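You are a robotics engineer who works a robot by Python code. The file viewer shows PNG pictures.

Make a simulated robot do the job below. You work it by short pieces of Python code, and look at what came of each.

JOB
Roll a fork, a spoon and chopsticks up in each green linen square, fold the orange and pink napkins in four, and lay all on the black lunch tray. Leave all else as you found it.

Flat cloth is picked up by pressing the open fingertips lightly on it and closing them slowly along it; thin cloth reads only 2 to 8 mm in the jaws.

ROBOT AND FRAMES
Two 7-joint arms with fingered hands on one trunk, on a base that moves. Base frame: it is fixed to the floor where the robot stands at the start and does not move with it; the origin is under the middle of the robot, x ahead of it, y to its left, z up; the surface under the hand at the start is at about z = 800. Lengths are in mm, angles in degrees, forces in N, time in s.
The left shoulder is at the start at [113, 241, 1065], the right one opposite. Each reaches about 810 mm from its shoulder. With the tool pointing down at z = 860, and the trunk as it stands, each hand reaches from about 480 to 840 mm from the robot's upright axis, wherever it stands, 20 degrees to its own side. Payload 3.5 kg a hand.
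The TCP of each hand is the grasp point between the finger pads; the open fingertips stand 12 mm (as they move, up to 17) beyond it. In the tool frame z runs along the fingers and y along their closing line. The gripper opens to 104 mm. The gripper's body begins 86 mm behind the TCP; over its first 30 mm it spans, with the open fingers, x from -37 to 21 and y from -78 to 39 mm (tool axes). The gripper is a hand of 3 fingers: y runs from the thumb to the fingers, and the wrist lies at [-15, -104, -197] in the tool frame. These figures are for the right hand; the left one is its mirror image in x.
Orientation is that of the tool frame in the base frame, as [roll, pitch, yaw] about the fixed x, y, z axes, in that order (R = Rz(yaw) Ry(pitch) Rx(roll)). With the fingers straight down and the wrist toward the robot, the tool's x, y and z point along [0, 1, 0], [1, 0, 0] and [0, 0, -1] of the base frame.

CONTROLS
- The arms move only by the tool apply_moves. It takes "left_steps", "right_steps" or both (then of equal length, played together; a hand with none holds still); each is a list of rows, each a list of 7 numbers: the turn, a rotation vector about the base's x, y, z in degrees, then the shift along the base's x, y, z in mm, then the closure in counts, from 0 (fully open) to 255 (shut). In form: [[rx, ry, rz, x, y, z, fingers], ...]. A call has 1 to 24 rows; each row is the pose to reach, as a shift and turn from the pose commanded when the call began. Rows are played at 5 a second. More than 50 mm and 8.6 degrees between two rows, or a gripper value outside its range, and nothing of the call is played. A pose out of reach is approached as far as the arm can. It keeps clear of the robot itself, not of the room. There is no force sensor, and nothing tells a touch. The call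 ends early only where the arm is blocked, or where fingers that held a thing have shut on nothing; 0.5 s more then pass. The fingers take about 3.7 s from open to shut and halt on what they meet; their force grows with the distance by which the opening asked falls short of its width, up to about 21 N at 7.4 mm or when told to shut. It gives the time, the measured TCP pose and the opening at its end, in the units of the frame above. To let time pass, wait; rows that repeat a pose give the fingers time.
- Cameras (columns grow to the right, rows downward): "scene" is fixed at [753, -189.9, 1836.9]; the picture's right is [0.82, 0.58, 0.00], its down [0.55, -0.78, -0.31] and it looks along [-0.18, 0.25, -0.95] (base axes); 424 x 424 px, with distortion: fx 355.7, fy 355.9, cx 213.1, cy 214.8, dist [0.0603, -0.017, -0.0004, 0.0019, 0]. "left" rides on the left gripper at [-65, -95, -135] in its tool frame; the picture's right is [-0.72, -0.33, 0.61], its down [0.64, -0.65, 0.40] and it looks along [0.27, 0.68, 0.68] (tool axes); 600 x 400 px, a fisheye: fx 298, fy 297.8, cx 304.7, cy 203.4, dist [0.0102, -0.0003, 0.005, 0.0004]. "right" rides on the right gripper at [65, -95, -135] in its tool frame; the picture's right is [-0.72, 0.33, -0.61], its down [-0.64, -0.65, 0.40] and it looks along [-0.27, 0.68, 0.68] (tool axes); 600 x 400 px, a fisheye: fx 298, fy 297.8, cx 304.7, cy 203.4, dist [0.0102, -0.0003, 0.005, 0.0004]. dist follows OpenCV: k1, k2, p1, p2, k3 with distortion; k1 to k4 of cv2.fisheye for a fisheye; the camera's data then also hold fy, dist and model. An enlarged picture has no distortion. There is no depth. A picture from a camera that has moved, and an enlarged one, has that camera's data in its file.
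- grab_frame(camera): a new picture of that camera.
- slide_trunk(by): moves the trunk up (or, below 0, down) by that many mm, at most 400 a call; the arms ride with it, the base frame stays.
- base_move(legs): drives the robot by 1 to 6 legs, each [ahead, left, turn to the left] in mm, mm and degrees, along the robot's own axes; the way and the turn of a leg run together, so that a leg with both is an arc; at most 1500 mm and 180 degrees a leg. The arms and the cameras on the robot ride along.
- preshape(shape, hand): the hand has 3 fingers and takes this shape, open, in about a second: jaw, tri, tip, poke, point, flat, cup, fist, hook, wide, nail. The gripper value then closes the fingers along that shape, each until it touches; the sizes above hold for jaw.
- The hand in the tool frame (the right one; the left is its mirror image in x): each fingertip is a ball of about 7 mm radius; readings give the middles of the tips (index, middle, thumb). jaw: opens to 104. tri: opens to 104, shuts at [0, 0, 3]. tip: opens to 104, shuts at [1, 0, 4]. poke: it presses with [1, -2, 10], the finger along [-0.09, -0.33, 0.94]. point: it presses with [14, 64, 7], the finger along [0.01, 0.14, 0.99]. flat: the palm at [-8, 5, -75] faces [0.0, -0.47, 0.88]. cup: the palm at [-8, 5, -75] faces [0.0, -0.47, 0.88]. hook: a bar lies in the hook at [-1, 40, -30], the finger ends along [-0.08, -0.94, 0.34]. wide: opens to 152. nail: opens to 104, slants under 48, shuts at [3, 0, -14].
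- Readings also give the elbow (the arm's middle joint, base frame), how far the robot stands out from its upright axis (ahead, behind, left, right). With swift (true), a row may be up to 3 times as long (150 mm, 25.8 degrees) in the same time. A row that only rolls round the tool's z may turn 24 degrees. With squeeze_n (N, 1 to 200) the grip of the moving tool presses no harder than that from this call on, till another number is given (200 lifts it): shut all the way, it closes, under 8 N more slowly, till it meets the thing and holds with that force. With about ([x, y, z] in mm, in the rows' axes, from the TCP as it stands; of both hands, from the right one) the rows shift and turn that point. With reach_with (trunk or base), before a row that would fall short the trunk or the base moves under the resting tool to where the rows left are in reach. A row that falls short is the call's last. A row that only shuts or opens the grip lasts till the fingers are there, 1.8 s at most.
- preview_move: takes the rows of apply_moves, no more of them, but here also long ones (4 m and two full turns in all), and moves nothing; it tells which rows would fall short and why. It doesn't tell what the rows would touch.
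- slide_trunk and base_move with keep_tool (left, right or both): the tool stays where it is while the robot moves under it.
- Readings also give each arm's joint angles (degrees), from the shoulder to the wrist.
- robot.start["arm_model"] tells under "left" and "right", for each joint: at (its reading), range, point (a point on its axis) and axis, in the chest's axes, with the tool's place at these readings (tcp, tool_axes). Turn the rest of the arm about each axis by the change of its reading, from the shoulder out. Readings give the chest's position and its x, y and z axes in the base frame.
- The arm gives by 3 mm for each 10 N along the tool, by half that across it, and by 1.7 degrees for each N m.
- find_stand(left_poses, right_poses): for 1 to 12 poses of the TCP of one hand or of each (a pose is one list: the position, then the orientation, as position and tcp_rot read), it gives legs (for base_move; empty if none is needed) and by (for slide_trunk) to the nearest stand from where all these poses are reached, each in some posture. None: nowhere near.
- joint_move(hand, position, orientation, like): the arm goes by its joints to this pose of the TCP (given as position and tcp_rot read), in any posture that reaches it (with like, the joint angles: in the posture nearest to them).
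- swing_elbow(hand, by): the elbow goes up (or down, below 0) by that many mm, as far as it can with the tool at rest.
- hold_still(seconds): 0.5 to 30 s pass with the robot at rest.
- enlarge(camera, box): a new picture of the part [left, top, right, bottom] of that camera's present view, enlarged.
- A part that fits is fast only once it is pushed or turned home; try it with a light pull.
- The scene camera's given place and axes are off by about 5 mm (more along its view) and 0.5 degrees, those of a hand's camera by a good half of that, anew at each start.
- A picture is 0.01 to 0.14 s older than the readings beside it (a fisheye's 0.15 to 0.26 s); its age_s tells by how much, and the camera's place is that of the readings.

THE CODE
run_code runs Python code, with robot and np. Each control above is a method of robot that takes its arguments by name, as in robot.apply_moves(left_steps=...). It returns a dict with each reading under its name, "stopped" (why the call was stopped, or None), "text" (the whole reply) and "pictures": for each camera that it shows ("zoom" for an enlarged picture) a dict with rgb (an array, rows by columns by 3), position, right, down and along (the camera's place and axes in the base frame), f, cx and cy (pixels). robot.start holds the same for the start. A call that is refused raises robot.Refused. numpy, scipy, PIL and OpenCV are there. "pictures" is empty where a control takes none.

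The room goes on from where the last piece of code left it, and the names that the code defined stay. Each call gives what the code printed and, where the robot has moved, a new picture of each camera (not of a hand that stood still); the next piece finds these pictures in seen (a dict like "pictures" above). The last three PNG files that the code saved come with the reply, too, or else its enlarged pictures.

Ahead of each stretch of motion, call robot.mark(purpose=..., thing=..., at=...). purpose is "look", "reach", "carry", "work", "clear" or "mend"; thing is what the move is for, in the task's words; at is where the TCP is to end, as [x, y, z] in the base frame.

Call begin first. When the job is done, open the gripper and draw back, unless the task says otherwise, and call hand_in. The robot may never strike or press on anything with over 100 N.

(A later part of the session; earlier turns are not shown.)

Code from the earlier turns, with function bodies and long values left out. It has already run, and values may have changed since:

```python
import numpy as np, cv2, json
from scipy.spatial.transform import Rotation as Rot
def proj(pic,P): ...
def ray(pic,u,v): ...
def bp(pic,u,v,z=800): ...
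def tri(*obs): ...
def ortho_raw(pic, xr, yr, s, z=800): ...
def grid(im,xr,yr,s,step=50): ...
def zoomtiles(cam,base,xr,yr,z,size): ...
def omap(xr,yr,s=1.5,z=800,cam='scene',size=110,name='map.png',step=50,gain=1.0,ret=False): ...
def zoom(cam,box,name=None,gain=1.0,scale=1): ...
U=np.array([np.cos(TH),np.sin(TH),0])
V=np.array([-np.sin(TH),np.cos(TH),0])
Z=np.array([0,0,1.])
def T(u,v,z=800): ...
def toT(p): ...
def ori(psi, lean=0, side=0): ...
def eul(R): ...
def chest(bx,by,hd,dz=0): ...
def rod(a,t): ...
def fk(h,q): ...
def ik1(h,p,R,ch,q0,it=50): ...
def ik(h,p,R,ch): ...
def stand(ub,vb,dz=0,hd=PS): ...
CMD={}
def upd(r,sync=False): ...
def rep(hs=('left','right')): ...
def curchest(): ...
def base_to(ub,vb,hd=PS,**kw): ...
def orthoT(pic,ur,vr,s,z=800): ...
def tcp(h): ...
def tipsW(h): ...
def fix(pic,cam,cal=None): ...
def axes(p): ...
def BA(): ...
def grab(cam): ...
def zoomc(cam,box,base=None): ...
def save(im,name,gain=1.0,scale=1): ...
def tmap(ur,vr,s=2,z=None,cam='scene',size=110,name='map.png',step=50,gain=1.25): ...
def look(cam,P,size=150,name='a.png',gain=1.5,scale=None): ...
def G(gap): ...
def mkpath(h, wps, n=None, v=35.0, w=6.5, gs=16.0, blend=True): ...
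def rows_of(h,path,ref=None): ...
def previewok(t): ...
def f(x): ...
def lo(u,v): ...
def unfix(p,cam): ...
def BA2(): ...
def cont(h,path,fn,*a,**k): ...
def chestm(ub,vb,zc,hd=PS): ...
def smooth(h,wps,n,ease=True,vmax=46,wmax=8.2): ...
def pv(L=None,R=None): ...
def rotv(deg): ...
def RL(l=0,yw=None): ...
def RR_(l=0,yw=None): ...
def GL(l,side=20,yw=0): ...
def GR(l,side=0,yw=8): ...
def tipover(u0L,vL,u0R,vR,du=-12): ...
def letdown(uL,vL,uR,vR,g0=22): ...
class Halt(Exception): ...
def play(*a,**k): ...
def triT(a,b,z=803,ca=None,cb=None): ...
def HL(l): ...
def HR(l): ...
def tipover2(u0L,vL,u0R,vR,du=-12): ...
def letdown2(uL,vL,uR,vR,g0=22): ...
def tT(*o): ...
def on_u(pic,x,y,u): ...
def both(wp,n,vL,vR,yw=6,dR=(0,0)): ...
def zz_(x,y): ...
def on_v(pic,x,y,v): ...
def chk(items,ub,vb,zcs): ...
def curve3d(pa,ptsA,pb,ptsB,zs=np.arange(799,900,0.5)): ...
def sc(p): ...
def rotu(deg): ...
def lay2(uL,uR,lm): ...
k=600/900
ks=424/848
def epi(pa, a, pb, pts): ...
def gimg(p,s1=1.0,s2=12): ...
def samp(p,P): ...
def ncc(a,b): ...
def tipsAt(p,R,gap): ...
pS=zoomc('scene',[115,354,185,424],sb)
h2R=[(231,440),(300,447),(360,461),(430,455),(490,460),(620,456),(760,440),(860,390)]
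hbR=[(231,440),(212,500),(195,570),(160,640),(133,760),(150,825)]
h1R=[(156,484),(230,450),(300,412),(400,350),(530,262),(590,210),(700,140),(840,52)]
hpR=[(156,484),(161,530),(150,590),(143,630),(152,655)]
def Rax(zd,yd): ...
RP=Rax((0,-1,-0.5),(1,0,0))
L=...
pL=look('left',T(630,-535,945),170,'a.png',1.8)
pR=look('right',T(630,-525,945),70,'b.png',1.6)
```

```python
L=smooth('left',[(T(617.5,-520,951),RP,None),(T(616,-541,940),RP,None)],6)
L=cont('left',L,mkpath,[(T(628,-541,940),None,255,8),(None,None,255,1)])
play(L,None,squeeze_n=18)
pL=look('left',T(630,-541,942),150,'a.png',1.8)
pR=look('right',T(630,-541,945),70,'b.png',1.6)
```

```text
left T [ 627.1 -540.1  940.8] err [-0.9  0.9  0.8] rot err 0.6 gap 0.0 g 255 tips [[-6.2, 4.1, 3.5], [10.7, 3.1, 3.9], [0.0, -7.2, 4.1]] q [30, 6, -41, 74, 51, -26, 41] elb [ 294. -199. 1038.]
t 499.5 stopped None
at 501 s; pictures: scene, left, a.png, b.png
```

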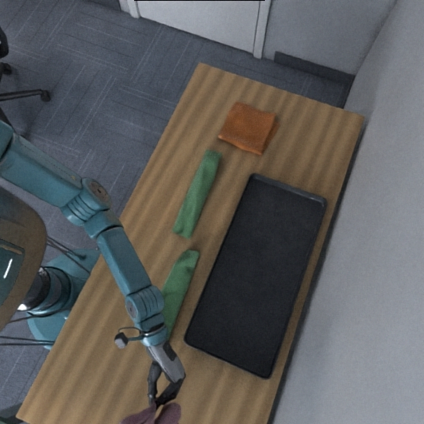

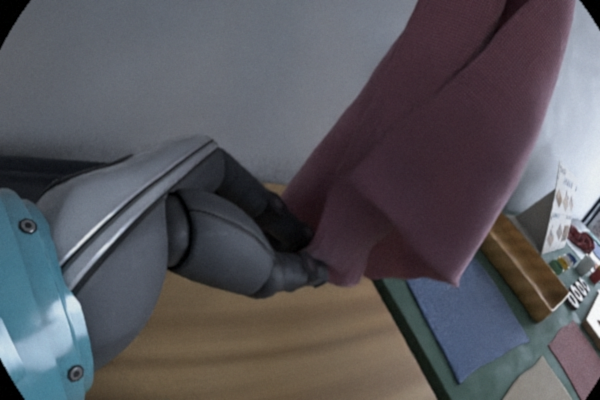

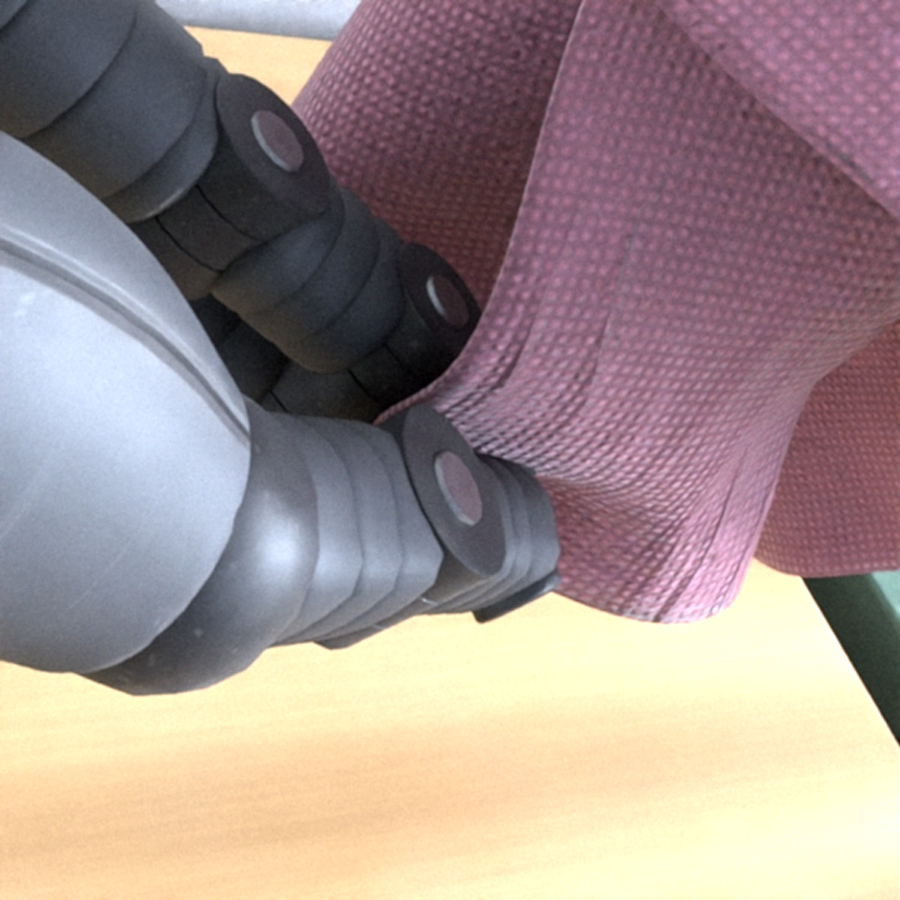

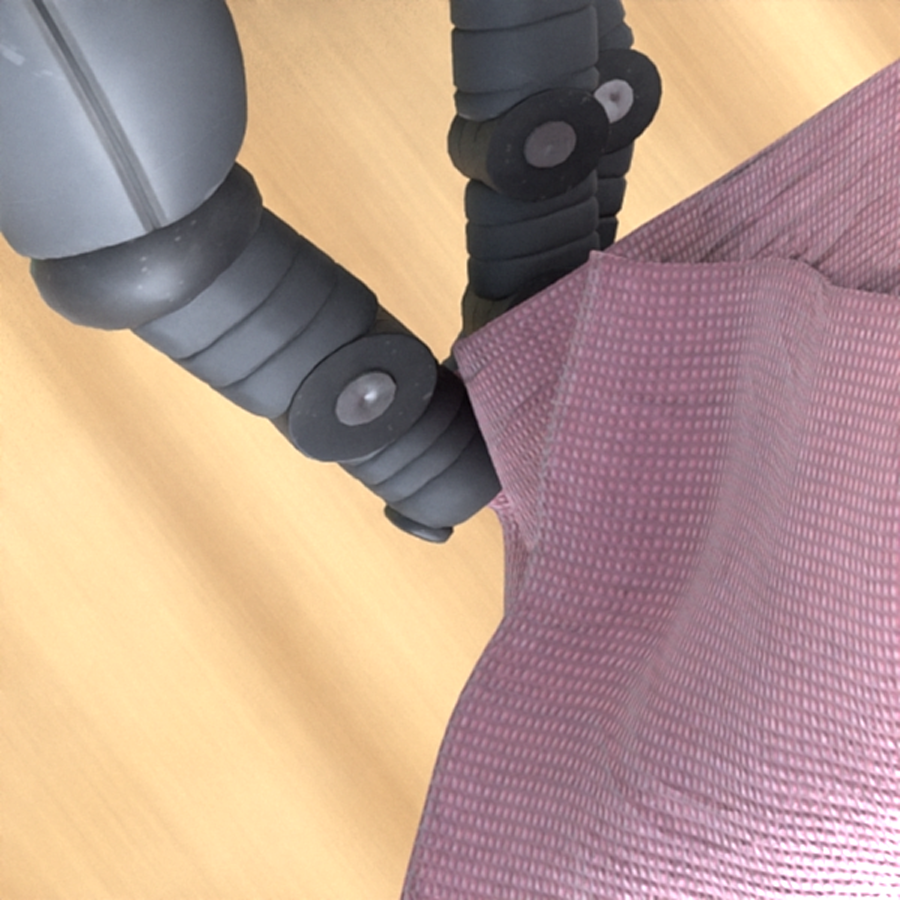

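```python
robot.mark(purpose='work',thing='open out the pink napkin',at=[float(x) for x in T(610,-461,1150)])
pl0,Rl0=CMD['left'][:2]; pr0,Rr0=CMD['right'][:2]
RLe=Rax((0.1,-0.25,-1),(1,0,0)); RRe=Rax((0.1,0.75,-0.66),(1,0,0))
def slerp(A,B,f): return Rot.from_rotvec(f*Rot.from_matrix(B@A.T).as_rotvec()).as_matrix()@A
pl1=T(610,-461,1150); pr1=T(610,-733,1150)
n=16; L=[];Rr=[]
for i in range(1,n+1):
    f=i/n; f=f*f*(3-2*f)
    m=(pl0+pr0)/2*(1-f)+(pl1+pr1)/2*f
    d0=pl0-pr0; d1=pl1-pr1; d=d0/np.linalg.norm(d0)*(1-f)+d1/np.linalg.norm(d1)*f; d/=np.linalg.norm(d)
    ln=np.linalg.norm(d0)*(1-f)+np.linalg.norm(d1)*f-14*np.sin(np.pi*min(1,f*1.0)**0.6)
    L.append([m+d*ln/2,slerp(Rl0,RLe,f),255]); Rr.append([m-d*ln/2,slerp(Rr0,RRe,f),255])
print(max(np.linalg.norm(a[0]-b[0]) for a,b in zip(L[:-1],L[1:])))
pv(L,Rr)
for ub in(100,20,-40):
    print(ub); chk([('left',pl1,RLe),('right',pr1,RRe),('left',T(325,-461,826),rotv(-25)@RLe),('right',T(325,-733,826),rotv(-25)@RRe),('right',T(470,-733,980),rotv(-10)@RRe)],ub,-454.6,[1300])
```

```text
25.21090338142483
every row is in reach
100
1300 l:e0/m37j6 r:e0/m38j4 l:e0/m42j4 r:e0/m53j6 r:e0/m27j4
20
1300 l:e0/m39j2 r:e0/m59j4 l:e0/m42j2 r:e0/m62j4 r:e0/m40j4
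-40
1300 l:e0/m31j2 r:e0/m58j6 l:e0/m40j2 r:e0/m60j1 r:e0/m52j4
at 501 s; pictures: scene
```

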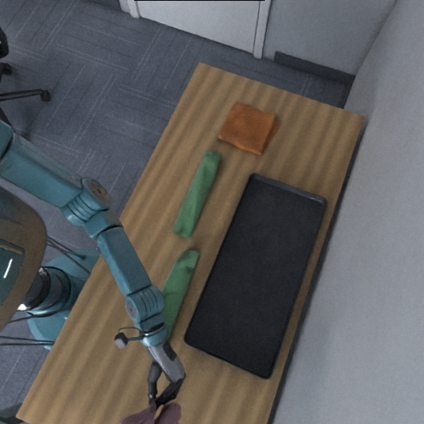

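```python
play(L,Rr)
pL=look('left',T(610,-620,1010),390,'a.png',1.6)
pR=look('right',T(610,-600,1010),390,'b.png',1.5)
```

```text
left T [ 609.3 -460.5 1150.8] err [-0.7  0.5  0.8] rot err 0.6 gap 0.0 g 255 tips [[-5.9, 2.5, 3.8], [11.1, -1.5, 3.2], [-0.6, -6.3, 4.2]] q [69, 12, -55, 106, 31, -98, 70] elb [ 419. -171. 1186.]
right T [ 610.2 -733.1 1151.6] err [ 0.2 -0.1  1.6] rot err 0.3 gap 0.7 g 255 tips [[5.1, 8.2, 3.8], [-11.1, 4.4, 1.9], [-0.3, -3.3, 1.2]] q [26, 45, 3, 106, 77, -69, 36] elb [ 250. -908. 1115.]
t 504.9 stopped None
at 506 s; pictures: scene, right, left, a.png, b.png
```

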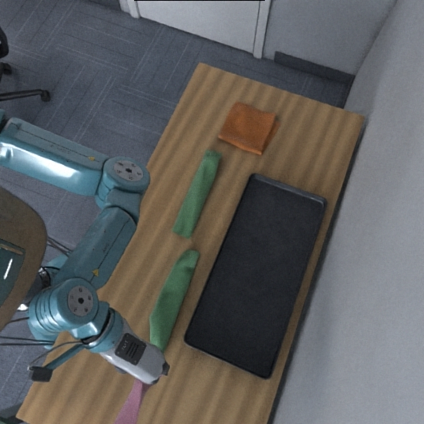

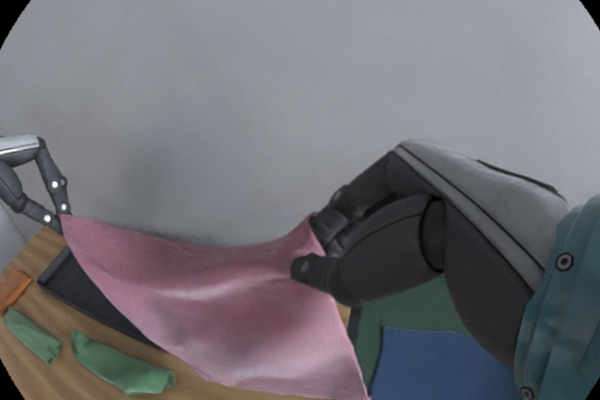

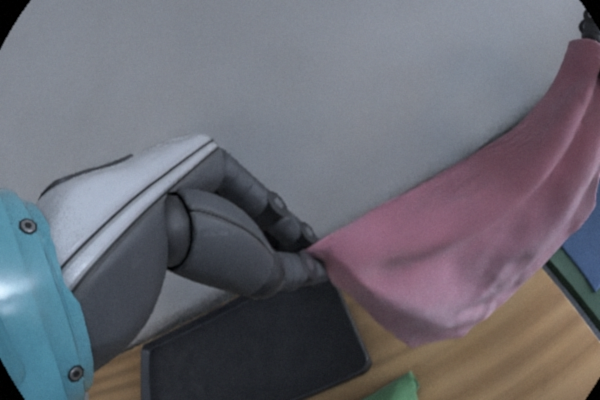

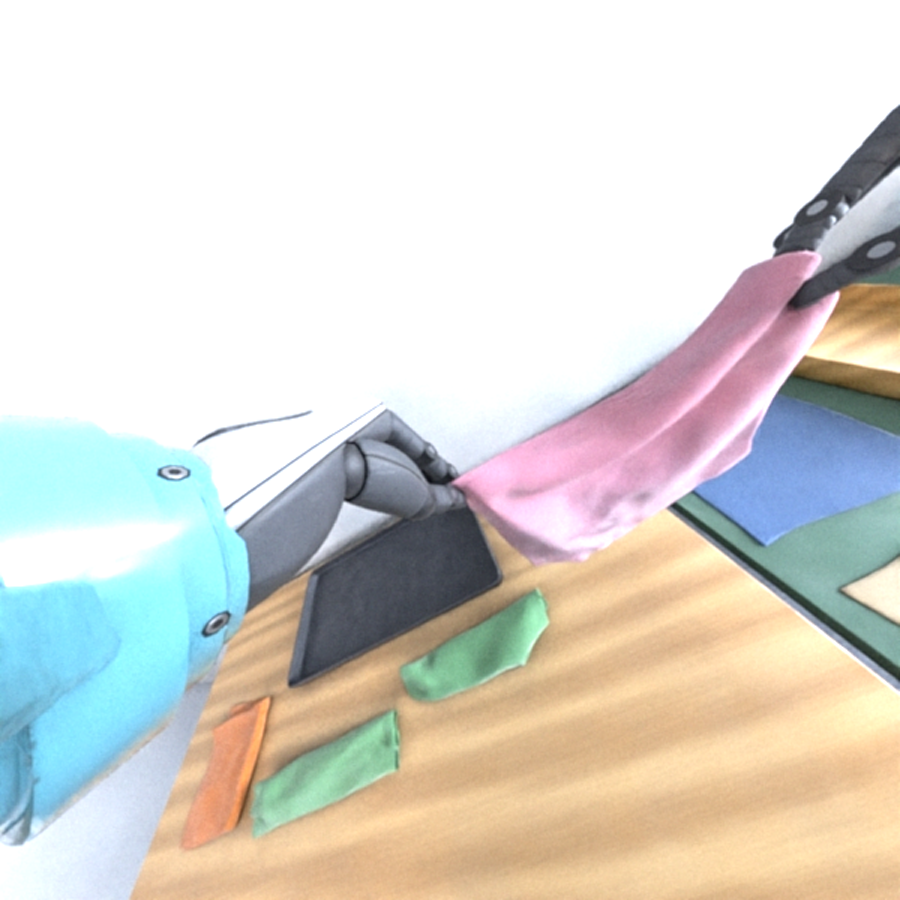

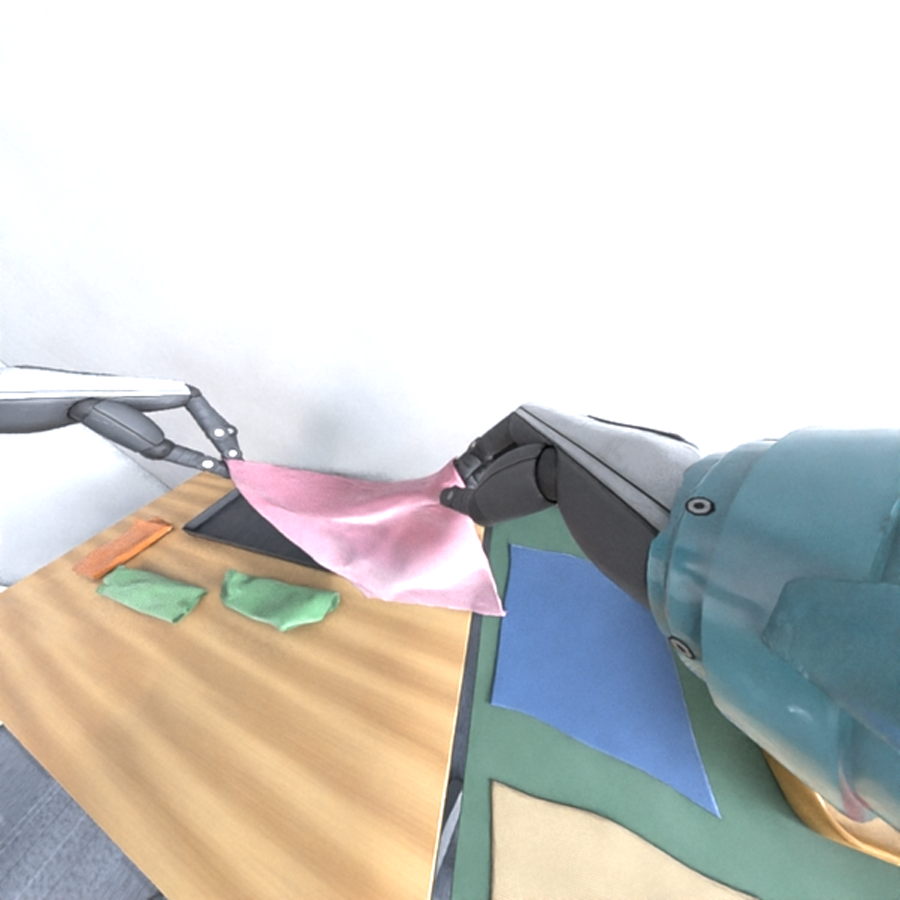

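```python
pA=look('right',T(610,-470,1150),60,'a.png',1.5)
pR=look('right',T(610,-630,900),260,'b.png',1.5)
pL=look('left',T(610,-610,900),260,'c.png',1.6)
```

```text
at 506 s; pictures: a.png, b.png, c.png
```

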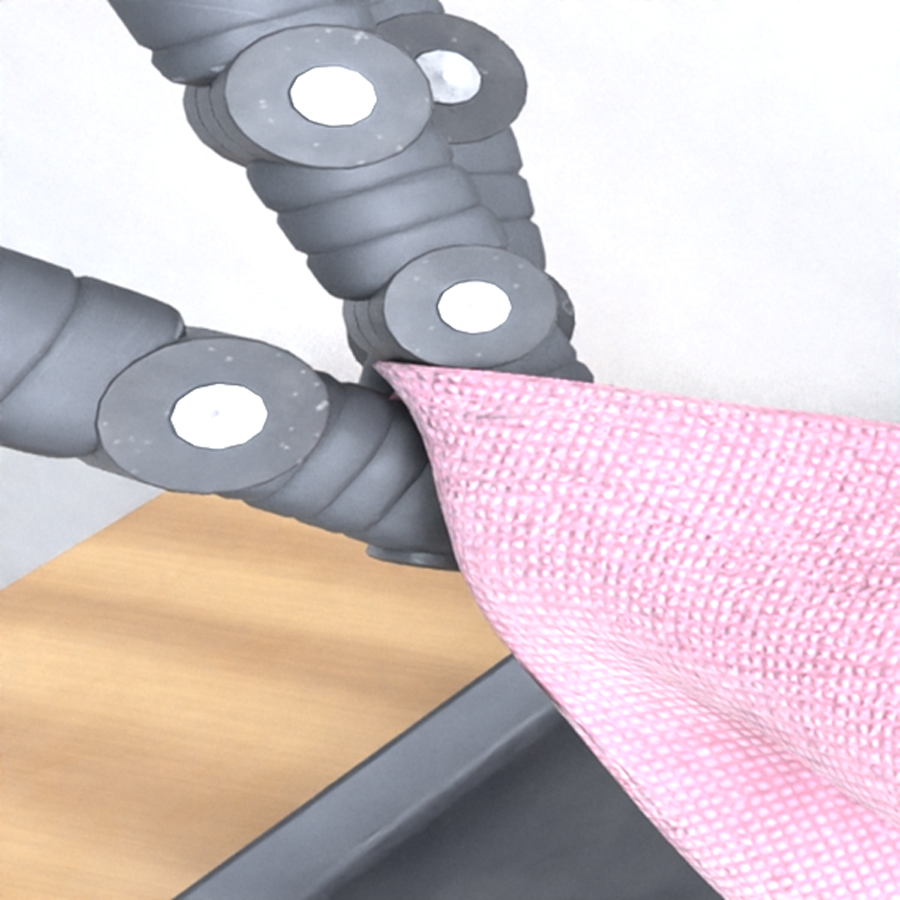

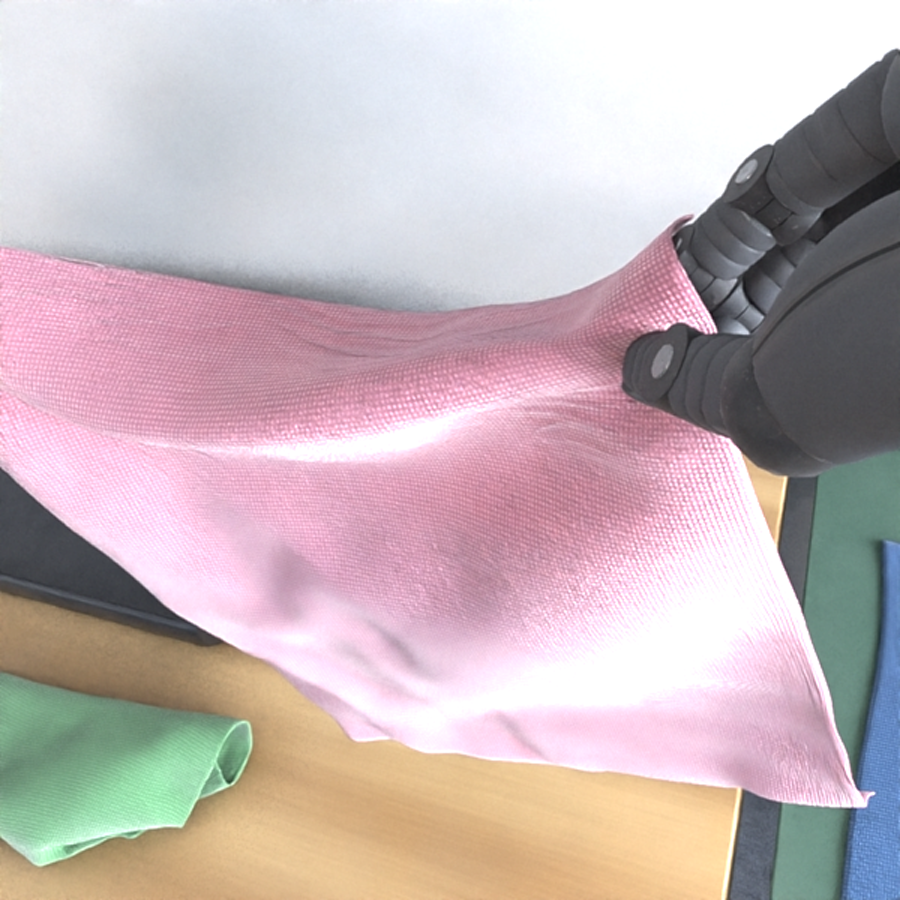

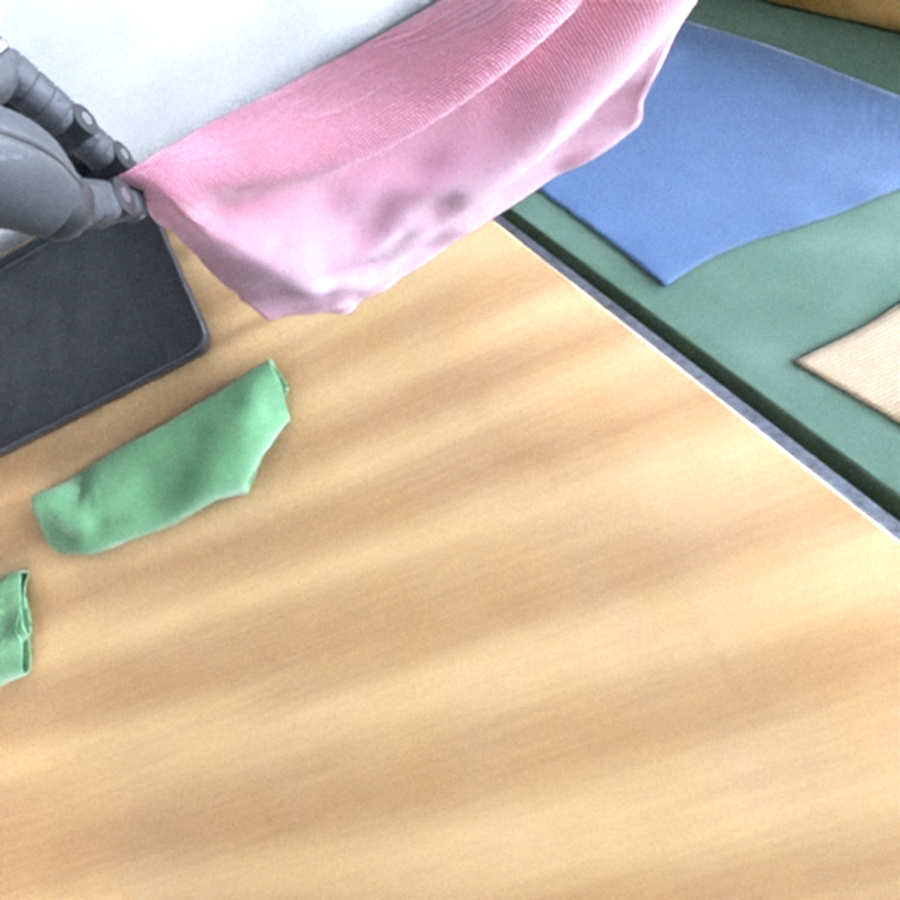

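```python
print('BL',tT((pR,355*k,740*k),(pL,268*k,320*k)))
print('BL2',tT((pR,388*k,739*k),(pL,350*k,313*k)),tT((pR,355*k,740*k),(pL,350*k,313*k)))
print('BR',tT((pR,866*k,805*k),(pL,642*k,120*k)))
hb=[(355,740),(388,739),(420,751),(540,765),(700,785),(790,803),(866,805)]
for a in[(300,315),(350,313),(420,268),(500,213),(560,175),(610,147)]: print(epi(pL,a,pR,hb)[:2])
print([np.round(toT(bp(pR,a[0]*k,a[1]*k,800)),0) for a in[(785,480),(741,790),(727,898)]])
print([np.round(toT(bp(pL,a[0]*k,a[1]*k,800)),0) for a in[(497,220),(700,380),(898,538)]])
for z in(800,790): print([np.round(toT(bp(pR,a[0]*k,a[1]*k,z)),0) for a in[(818,480),(775,890),(884,543),(845,890)]])
print('blue corner',tT((pL,667*k,285*k),(pR,843*k,898*k)))
```

```text
BL (array([ 626.5, -473.9,  726.3]), [14.0, 14.0])
BL2 (array([ 592.5, -550.7,  829.5]), [2.9, 2.9]) (array([ 585.1, -547.4,  855.8]), [0.7, 0.7])
BR (array([ 594.1, -789.6,  938.1]), [1.5, 1.5])
(array([ 713. , -521.6,  368.6]), 0.1)
(array([ 585.1, -547.4,  855.8]), 0.7)
(array([ 586.4, -615.7,  880.9]), 0.1)
(array([ 597. , -698.9,  879.7]), 0.0)
(array([ 603.8, -761.6,  874. ]), 0.0)
(array([ 594.6, -774. ,  918.1]), 0.0)
[array([ 801., -731.,  800.]), array([ 622., -732.,  800.]), array([ 580., -733.,  800.])]
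[array([ 612., -731.,  800.]), array([ 468., -731.,  800.]), array([ 389., -730.,  800.])]
[array([ 805., -753.,  800.]), array([ 588., -754.,  800.]), array([ 769., -797.,  800.]), array([ 595., -786.,  800.])]
[array([ 812., -752.,  790.]), array([ 590., -753.,  790.]), array([ 774., -797.,  790.]), array([ 597., -786.,  790.])]
blue corner (array([ 552.2, -775.3,  825.9]), [35.7, 35.7])
at 506 s; pictures: none, as the robot has not moved
```

```python
RLf=Rax((0.35,-0.12,-0.93),(1,-0.2,0)); RRf=Rax((0.28,0.53,-0.80),(1,0.1,0))
for ub in(-20,-50):
    chk([('left',T(650,-461,1140),RLe),('right',T(650,-731,1094),RRe),('left',T(326,-461,828),RLf),('right',T(372,-731,835),RRf),('left',T(300,-461,828),RLf),('left',T(480,-461,970),slerp(RLe,RLf,0.5))],ub,-455,[1300])
robot.mark(purpose='work',thing='lay the pink napkin flat',at=[float(x) for x in T(326,-461,828)])
r=base_to(-40,-455,keep_tool='both'); rep()
```

```text
1300 l:e0/m28j2 r:e0/m49j4 l:e0/m41j4 r:e0/m45j4 l:e0/m38j4 l:e0/m41j4
1300 l:e0/m20j2 r:e0/m27j4 l:e0/m41j2 r:e0/m50j4 l:e0/m41j4 l:e0/m41j2
base [ -40.4 -454. ] 12.9 stopped None
left T [ 609.9 -458.9 1150.5] err [0. 0. 0.] rot err 0.0 gap 0.0 g 255 tips [[-5.9, 2.5, 3.8], [11.1, -1.5, 3.2], [-0.6, -6.3, 4.2]] q [78, 2, -52, 64, 33, -76, 52] elb [ 296. -221. 1232.]
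right T [ 610.8 -731.3 1151.4] err [0. 0. 0.] rot err 0.0 gap 0.7 g 255 tips [[4.4, 8.4, 3.9], [-11.1, 4.4, 1.9], [-1.3, -3.0, 1.2]] q [57, 32, -13, 64, 72, -68, 17] elb [ 226. -848. 1166.]
t 509.7 stopped None
at 510 s; pictures: scene
```

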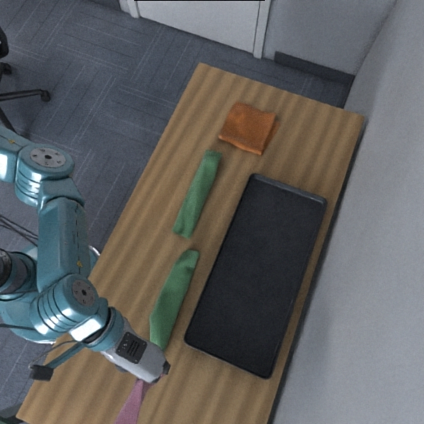

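```python
L=smooth('left',[(T(648,-458,1135),RLe,None)],7)
Rr=smooth('right',[(T(648,-727,1082),RRe,None)],7)
pv(L,Rr); play(L,Rr)
pR=look('right',T(648,-600,900),300,'b.png',1.5)
pL=look('left',T(648,-600,900),260,'c.png',1.6)
```

```text
every row is in reach
left T [ 647.6 -457.5 1134.9] err [-0.4  0.5 -0.1] rot err 0.3 gap 0.0 g 255 tips [[-5.9, 2.5, 3.8], [11.1, -1.5, 3.2], [-0.6, -6.3, 4.2]] q [82, -2, -55, 47, 37, -65, 47] elb [ 299. -243. 1252.]
right T [ 647.5 -726.4 1082.3] err [-0.5  0.6  0.3] rot err 0.2 gap 0.7 g 255 tips [[4.4, 8.4, 3.9], [-11.1, 4.4, 1.9], [-1.3, -3.0, 1.2]] q [62, 25, -13, 41, 74, -61, 0] elb [ 251. -813. 1176.]
t 512.1 stopped None
at 513 s; pictures: scene, right, left, b.png, c.png
```

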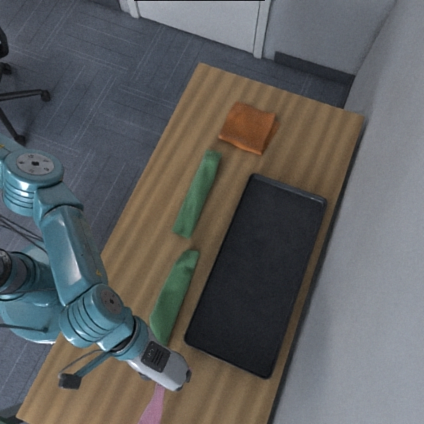

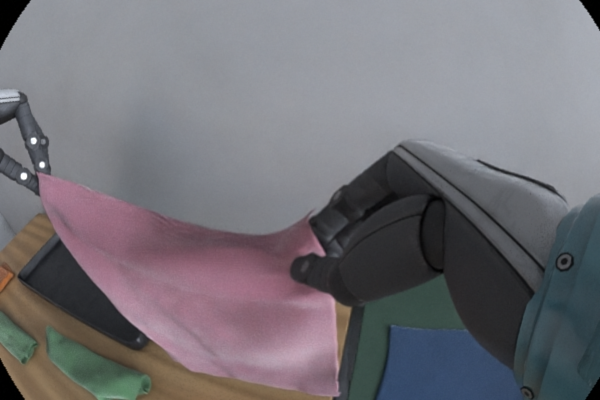

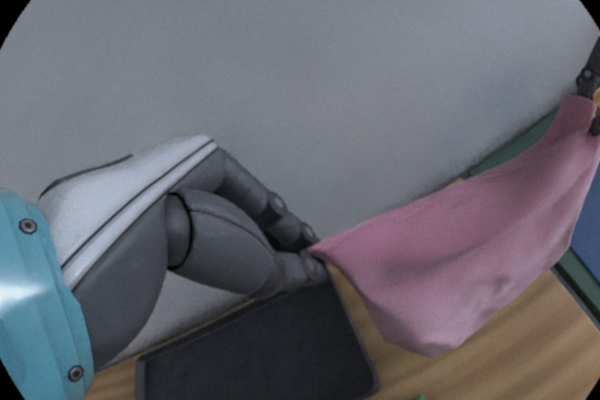

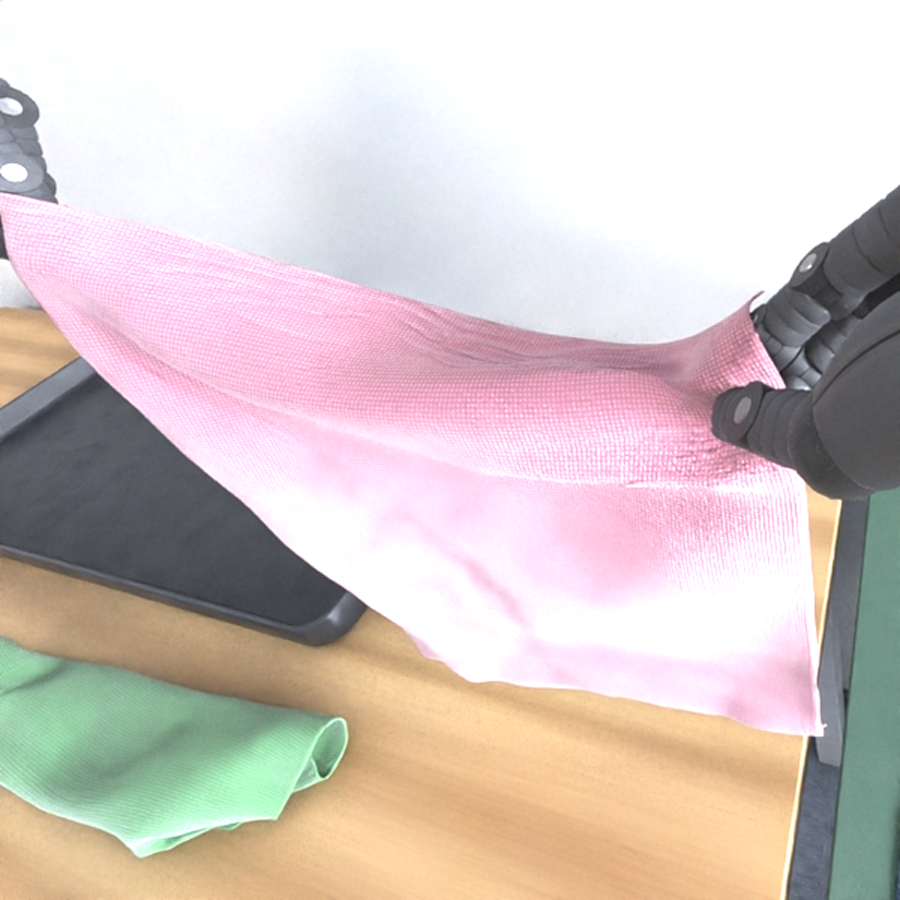

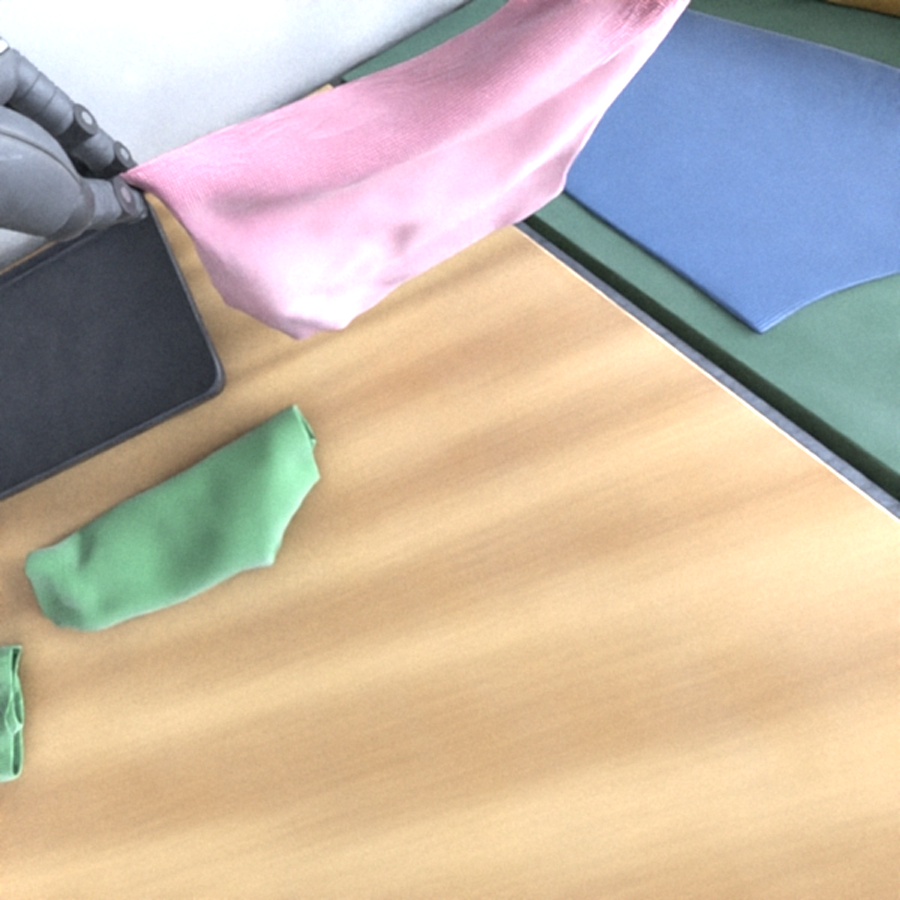

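```python
print('BL',tT((pR,425*k,656*k),(pL,298*k,340*k)),tT((pR,470*k,681*k),(pL,343*k,328*k)))
print('BR',tT((pR,821*k,735*k),(pL,564*k,190*k)))
```

```text
BL (array([ 627.7, -492.4,  822. ]), [0.1, 0.1]) (array([ 620. , -534.5,  828.3]), [0.2, 0.2])
BR (array([ 630.5, -745.6,  867.4]), [1.4, 1.4])
at 513 s; pictures: none, as the robot has not moved
```

```python
vl,vr=-447,-716
L=smooth('left',[(T(668,vl,1138),RLe,None)],3); Rr=smooth('right',[(T(668,vr,1085),RRe,None)],3)
wl=[(638,1116,0.05),(588,1082,0.15),(500,1000,0.4),(400,902,0.7),(345,850,0.9),(310,828,1)]
wr=[(638,1063,0.05),(588,1029,0.15),(500,947,0.5),(410,865,0.85),(378,842,1),(358,835,1)]
def poly(h,w,v,Ra,Rb,n,p0):
    pts=np.array([p0]+[list(x) for x in w],float); t=np.array([0,38,98,218,358,434,476.])/476
    from scipy.interpolate import PchipInterpolator as PI
    f=PI(t,pts); out=[]
    for i in range(1,n+1):
        s=i/n; s=0.35*s+0.65*s*s*(3-2*s); u,z,g=f(s); out.append([T(u,v,z),slerp(Ra,Rb,g),255])
    return out
L+=poly('left',wl,vl,RLe,RLf,20,(668,1138,0)); Rr+=poly('right',wr,vr,RRe,RRf,20,(668,1085,0))
print([round(np.linalg.norm(a[0]-b[0])) for a,b in zip(L,Rr)])
pv(L,Rr)
```

```text
[274, 274, 274, 274, 274, 274, 274, 274, 274, 274, 274, 274, 274, 274, 273, 273, 272, 271, 271, 271, 272, 273, 273]
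every row is in reach
at 513 s; pictures: scene
```

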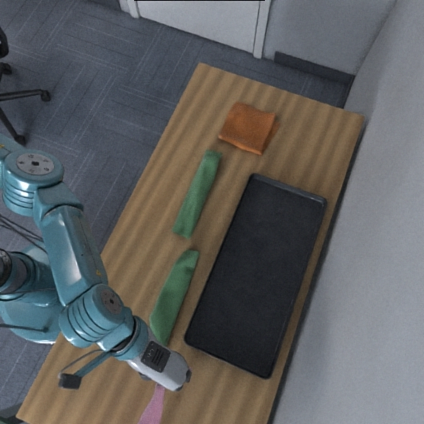

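```python
play(L,Rr)
pS=look('scene',T(460,-580,805),150,'a.png',1.3)
pR=look('right',T(430,-620,810),380,'b.png',1.3)
pL=look('left',T(430,-580,810),380,'c.png',1.3)
```

```text
left T [ 310.  -447.   828.2] err [-0.   0.   0.2] rot err 0.2 gap 0.0 g 255 tips [[-5.9, 2.5, 3.8], [11.1, -1.5, 3.2], [1.7, -6.0, 2.7]] q [28, 23, -90, 105, -35, -72, 91] elb [ 119. -120. 1034.]
right T [ 358.2 -715.9  834.4] err [ 0.2  0.1 -0.6] rot err 0.3 gap 0.7 g 255 tips [[4.4, 8.4, 3.9], [-11.1, 4.4, 1.9], [-1.3, -3.0, 1.2]] q [-16, 32, -5, 99, 75, -20, -14] elb [ -58. -853. 1048.]
t 518.1 stopped None
at 518 s; pictures: scene, right, left, a.png, b.png, c.png
```

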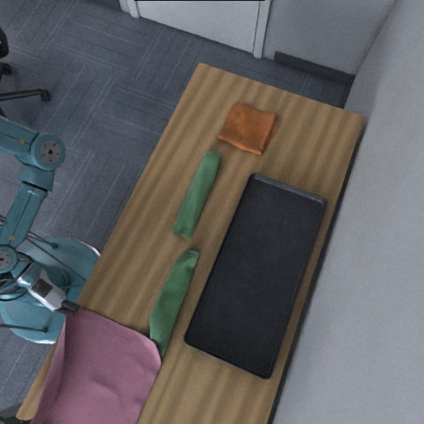

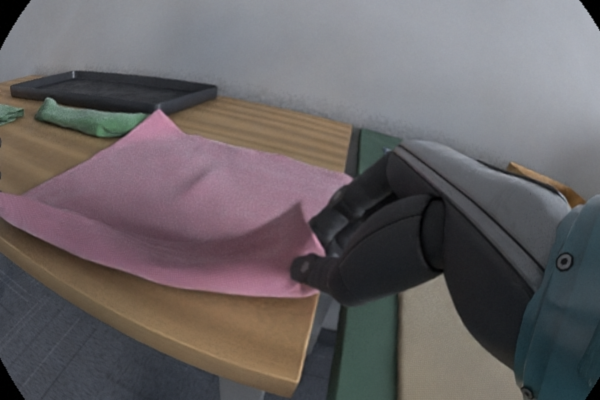

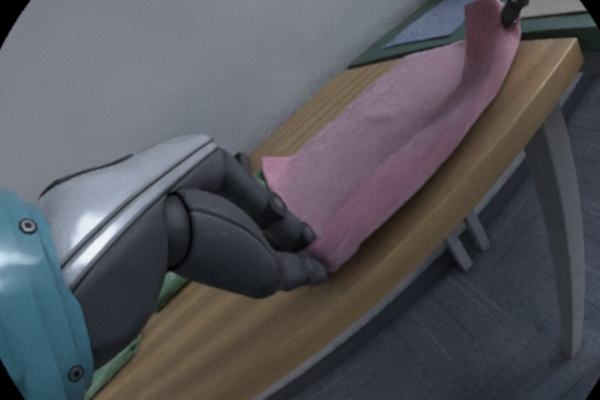

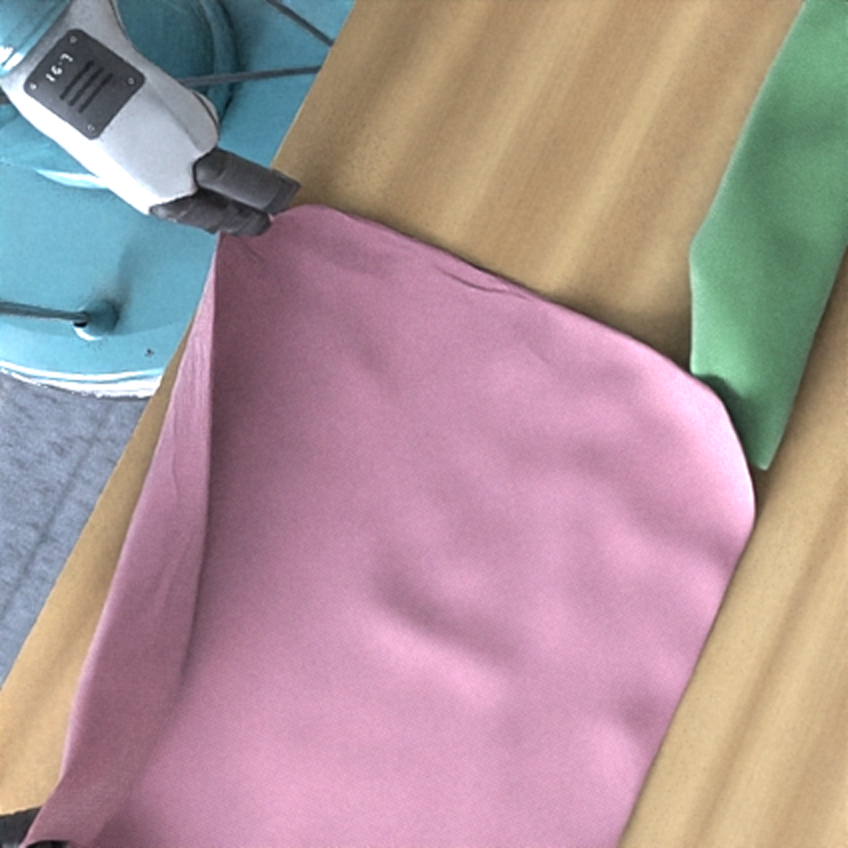

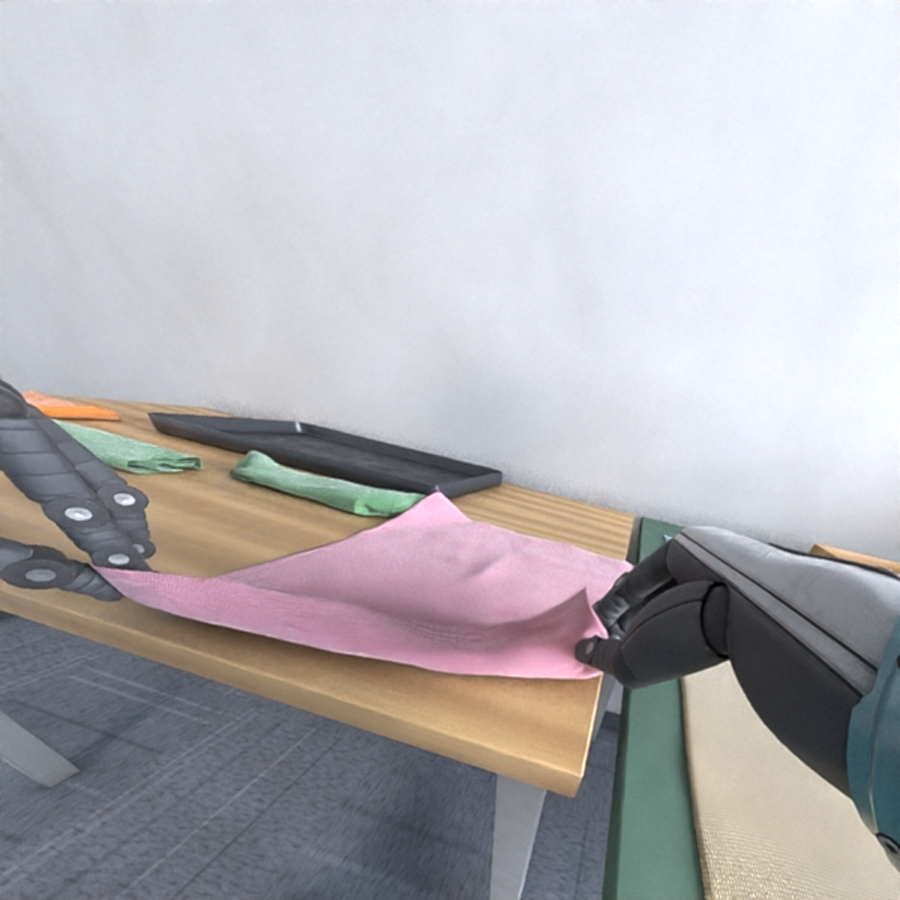

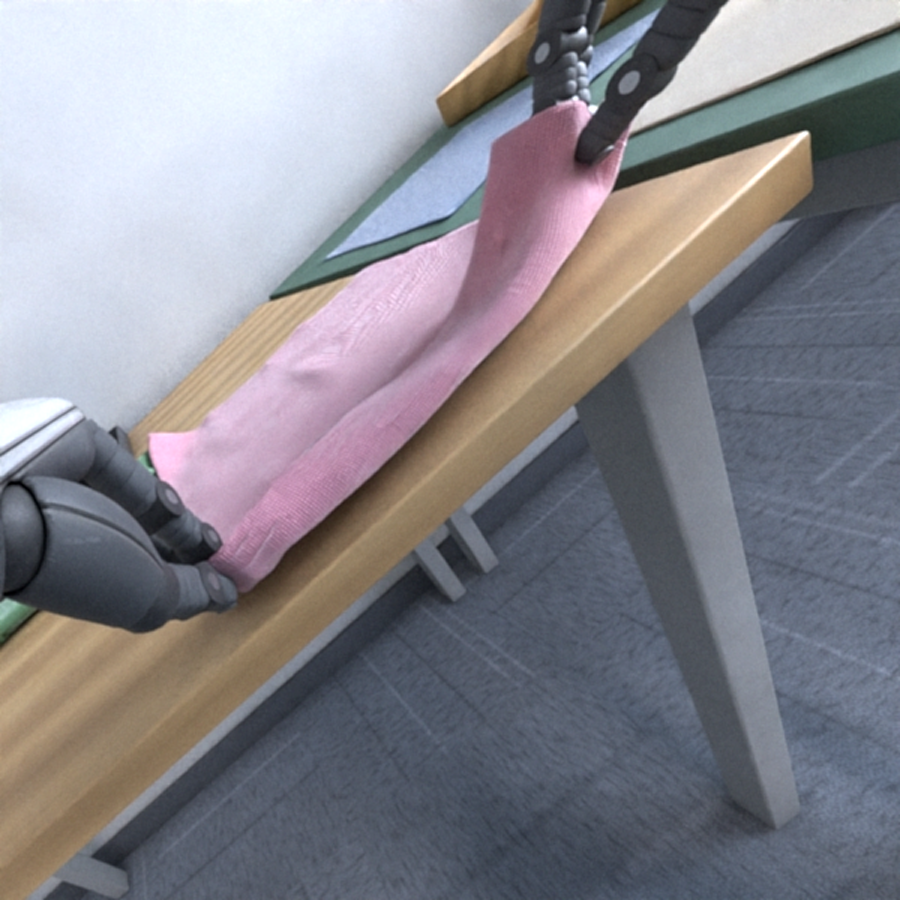

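```python
RRg=Rax((0.5,0.38,-0.78),(1,0,0)); RLg=Rax((0.48,-0.1,-0.87),(1,-0.1,0))
for R_,p_,gap in[(RRg,(340,-714,822),0),(RRg,(320,-712,821),22),(RLg,(303,-447,821),0),(RLg,(296,-447,823),22)]: print(tipsAt(T(*p_),R_,gap)[:,2], np.round(toT(T(*p_)+R_@np.array([-15,-104,-197]))), np.round(toT(T(*p_)+R_@np.array([-37,-78,-86]))))
L=mkpath('left',[(T(303,-447,822),RLg,None,4),(T(300,-447,822),None,G(14),3),(T(285,-445,824),None,G(24),3),(T(265,-440,835),None,G(30),4)])
Rr=mkpath('right',[(T(341,-714,823),RRg,None,4),(T(337,-713,822),None,G(14),3),(T(318,-708,821),None,G(24),3),(T(280,-704,822),None,G(30),4)])
pv(L,Rr)
robot.mark(purpose='clear',thing='pink napkin',at=[float(x) for x in T(280,-704,822)])
play(L,Rr)
pS=look('scene',T(400,-580,805),130,'a.png',1.3)
pR=look('right',T(350,-620,810),380,'b.png',1.3)
pL=look('left',T(350,-580,810),380,'c.png',1.3)
```

```text
[824.8 817.3 816.3] [ 152. -779.  922.] [ 229. -763.  838.]
[828.7 821.3 810.4] [ 132. -777.  921.] [ 209. -761.  837.]
[820.8 821.8 814.7] [ 116. -436.  943.] [ 190. -471.  860.]
[828.2 829.2 811.4] [ 109. -436.  945.] [ 183. -471.  862.]
every row is in reach
left T [ 265.1 -439.8  834.4] err [ 0.1  0.2 -0.6] rot err 0.2 gap 30.6 g 181 tips [[-5.7, 21.2, 3.7], [10.4, 21.2, 4.3], [1.2, -22.8, 2.8]] q [20, 22, -93, 105, -52, -81, 98] elb [  79. -126. 1019.]
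right T [ 280.2 -704.3  821.9] err [ 0.2 -0.3 -0.1] rot err 0.2 gap 29.9 g 181 tips [[6.7, 21.8, 3.8], [-10.6, 22.1, 4.9], [-0.4, -22.9, 3.1]] q [-34, 27, -8, 106, 64, 7, -16] elb [-142. -826. 1067.]
t 521.6 stopped None
at 523 s; pictures: scene, right, left, a.png, b.png, c.png
```

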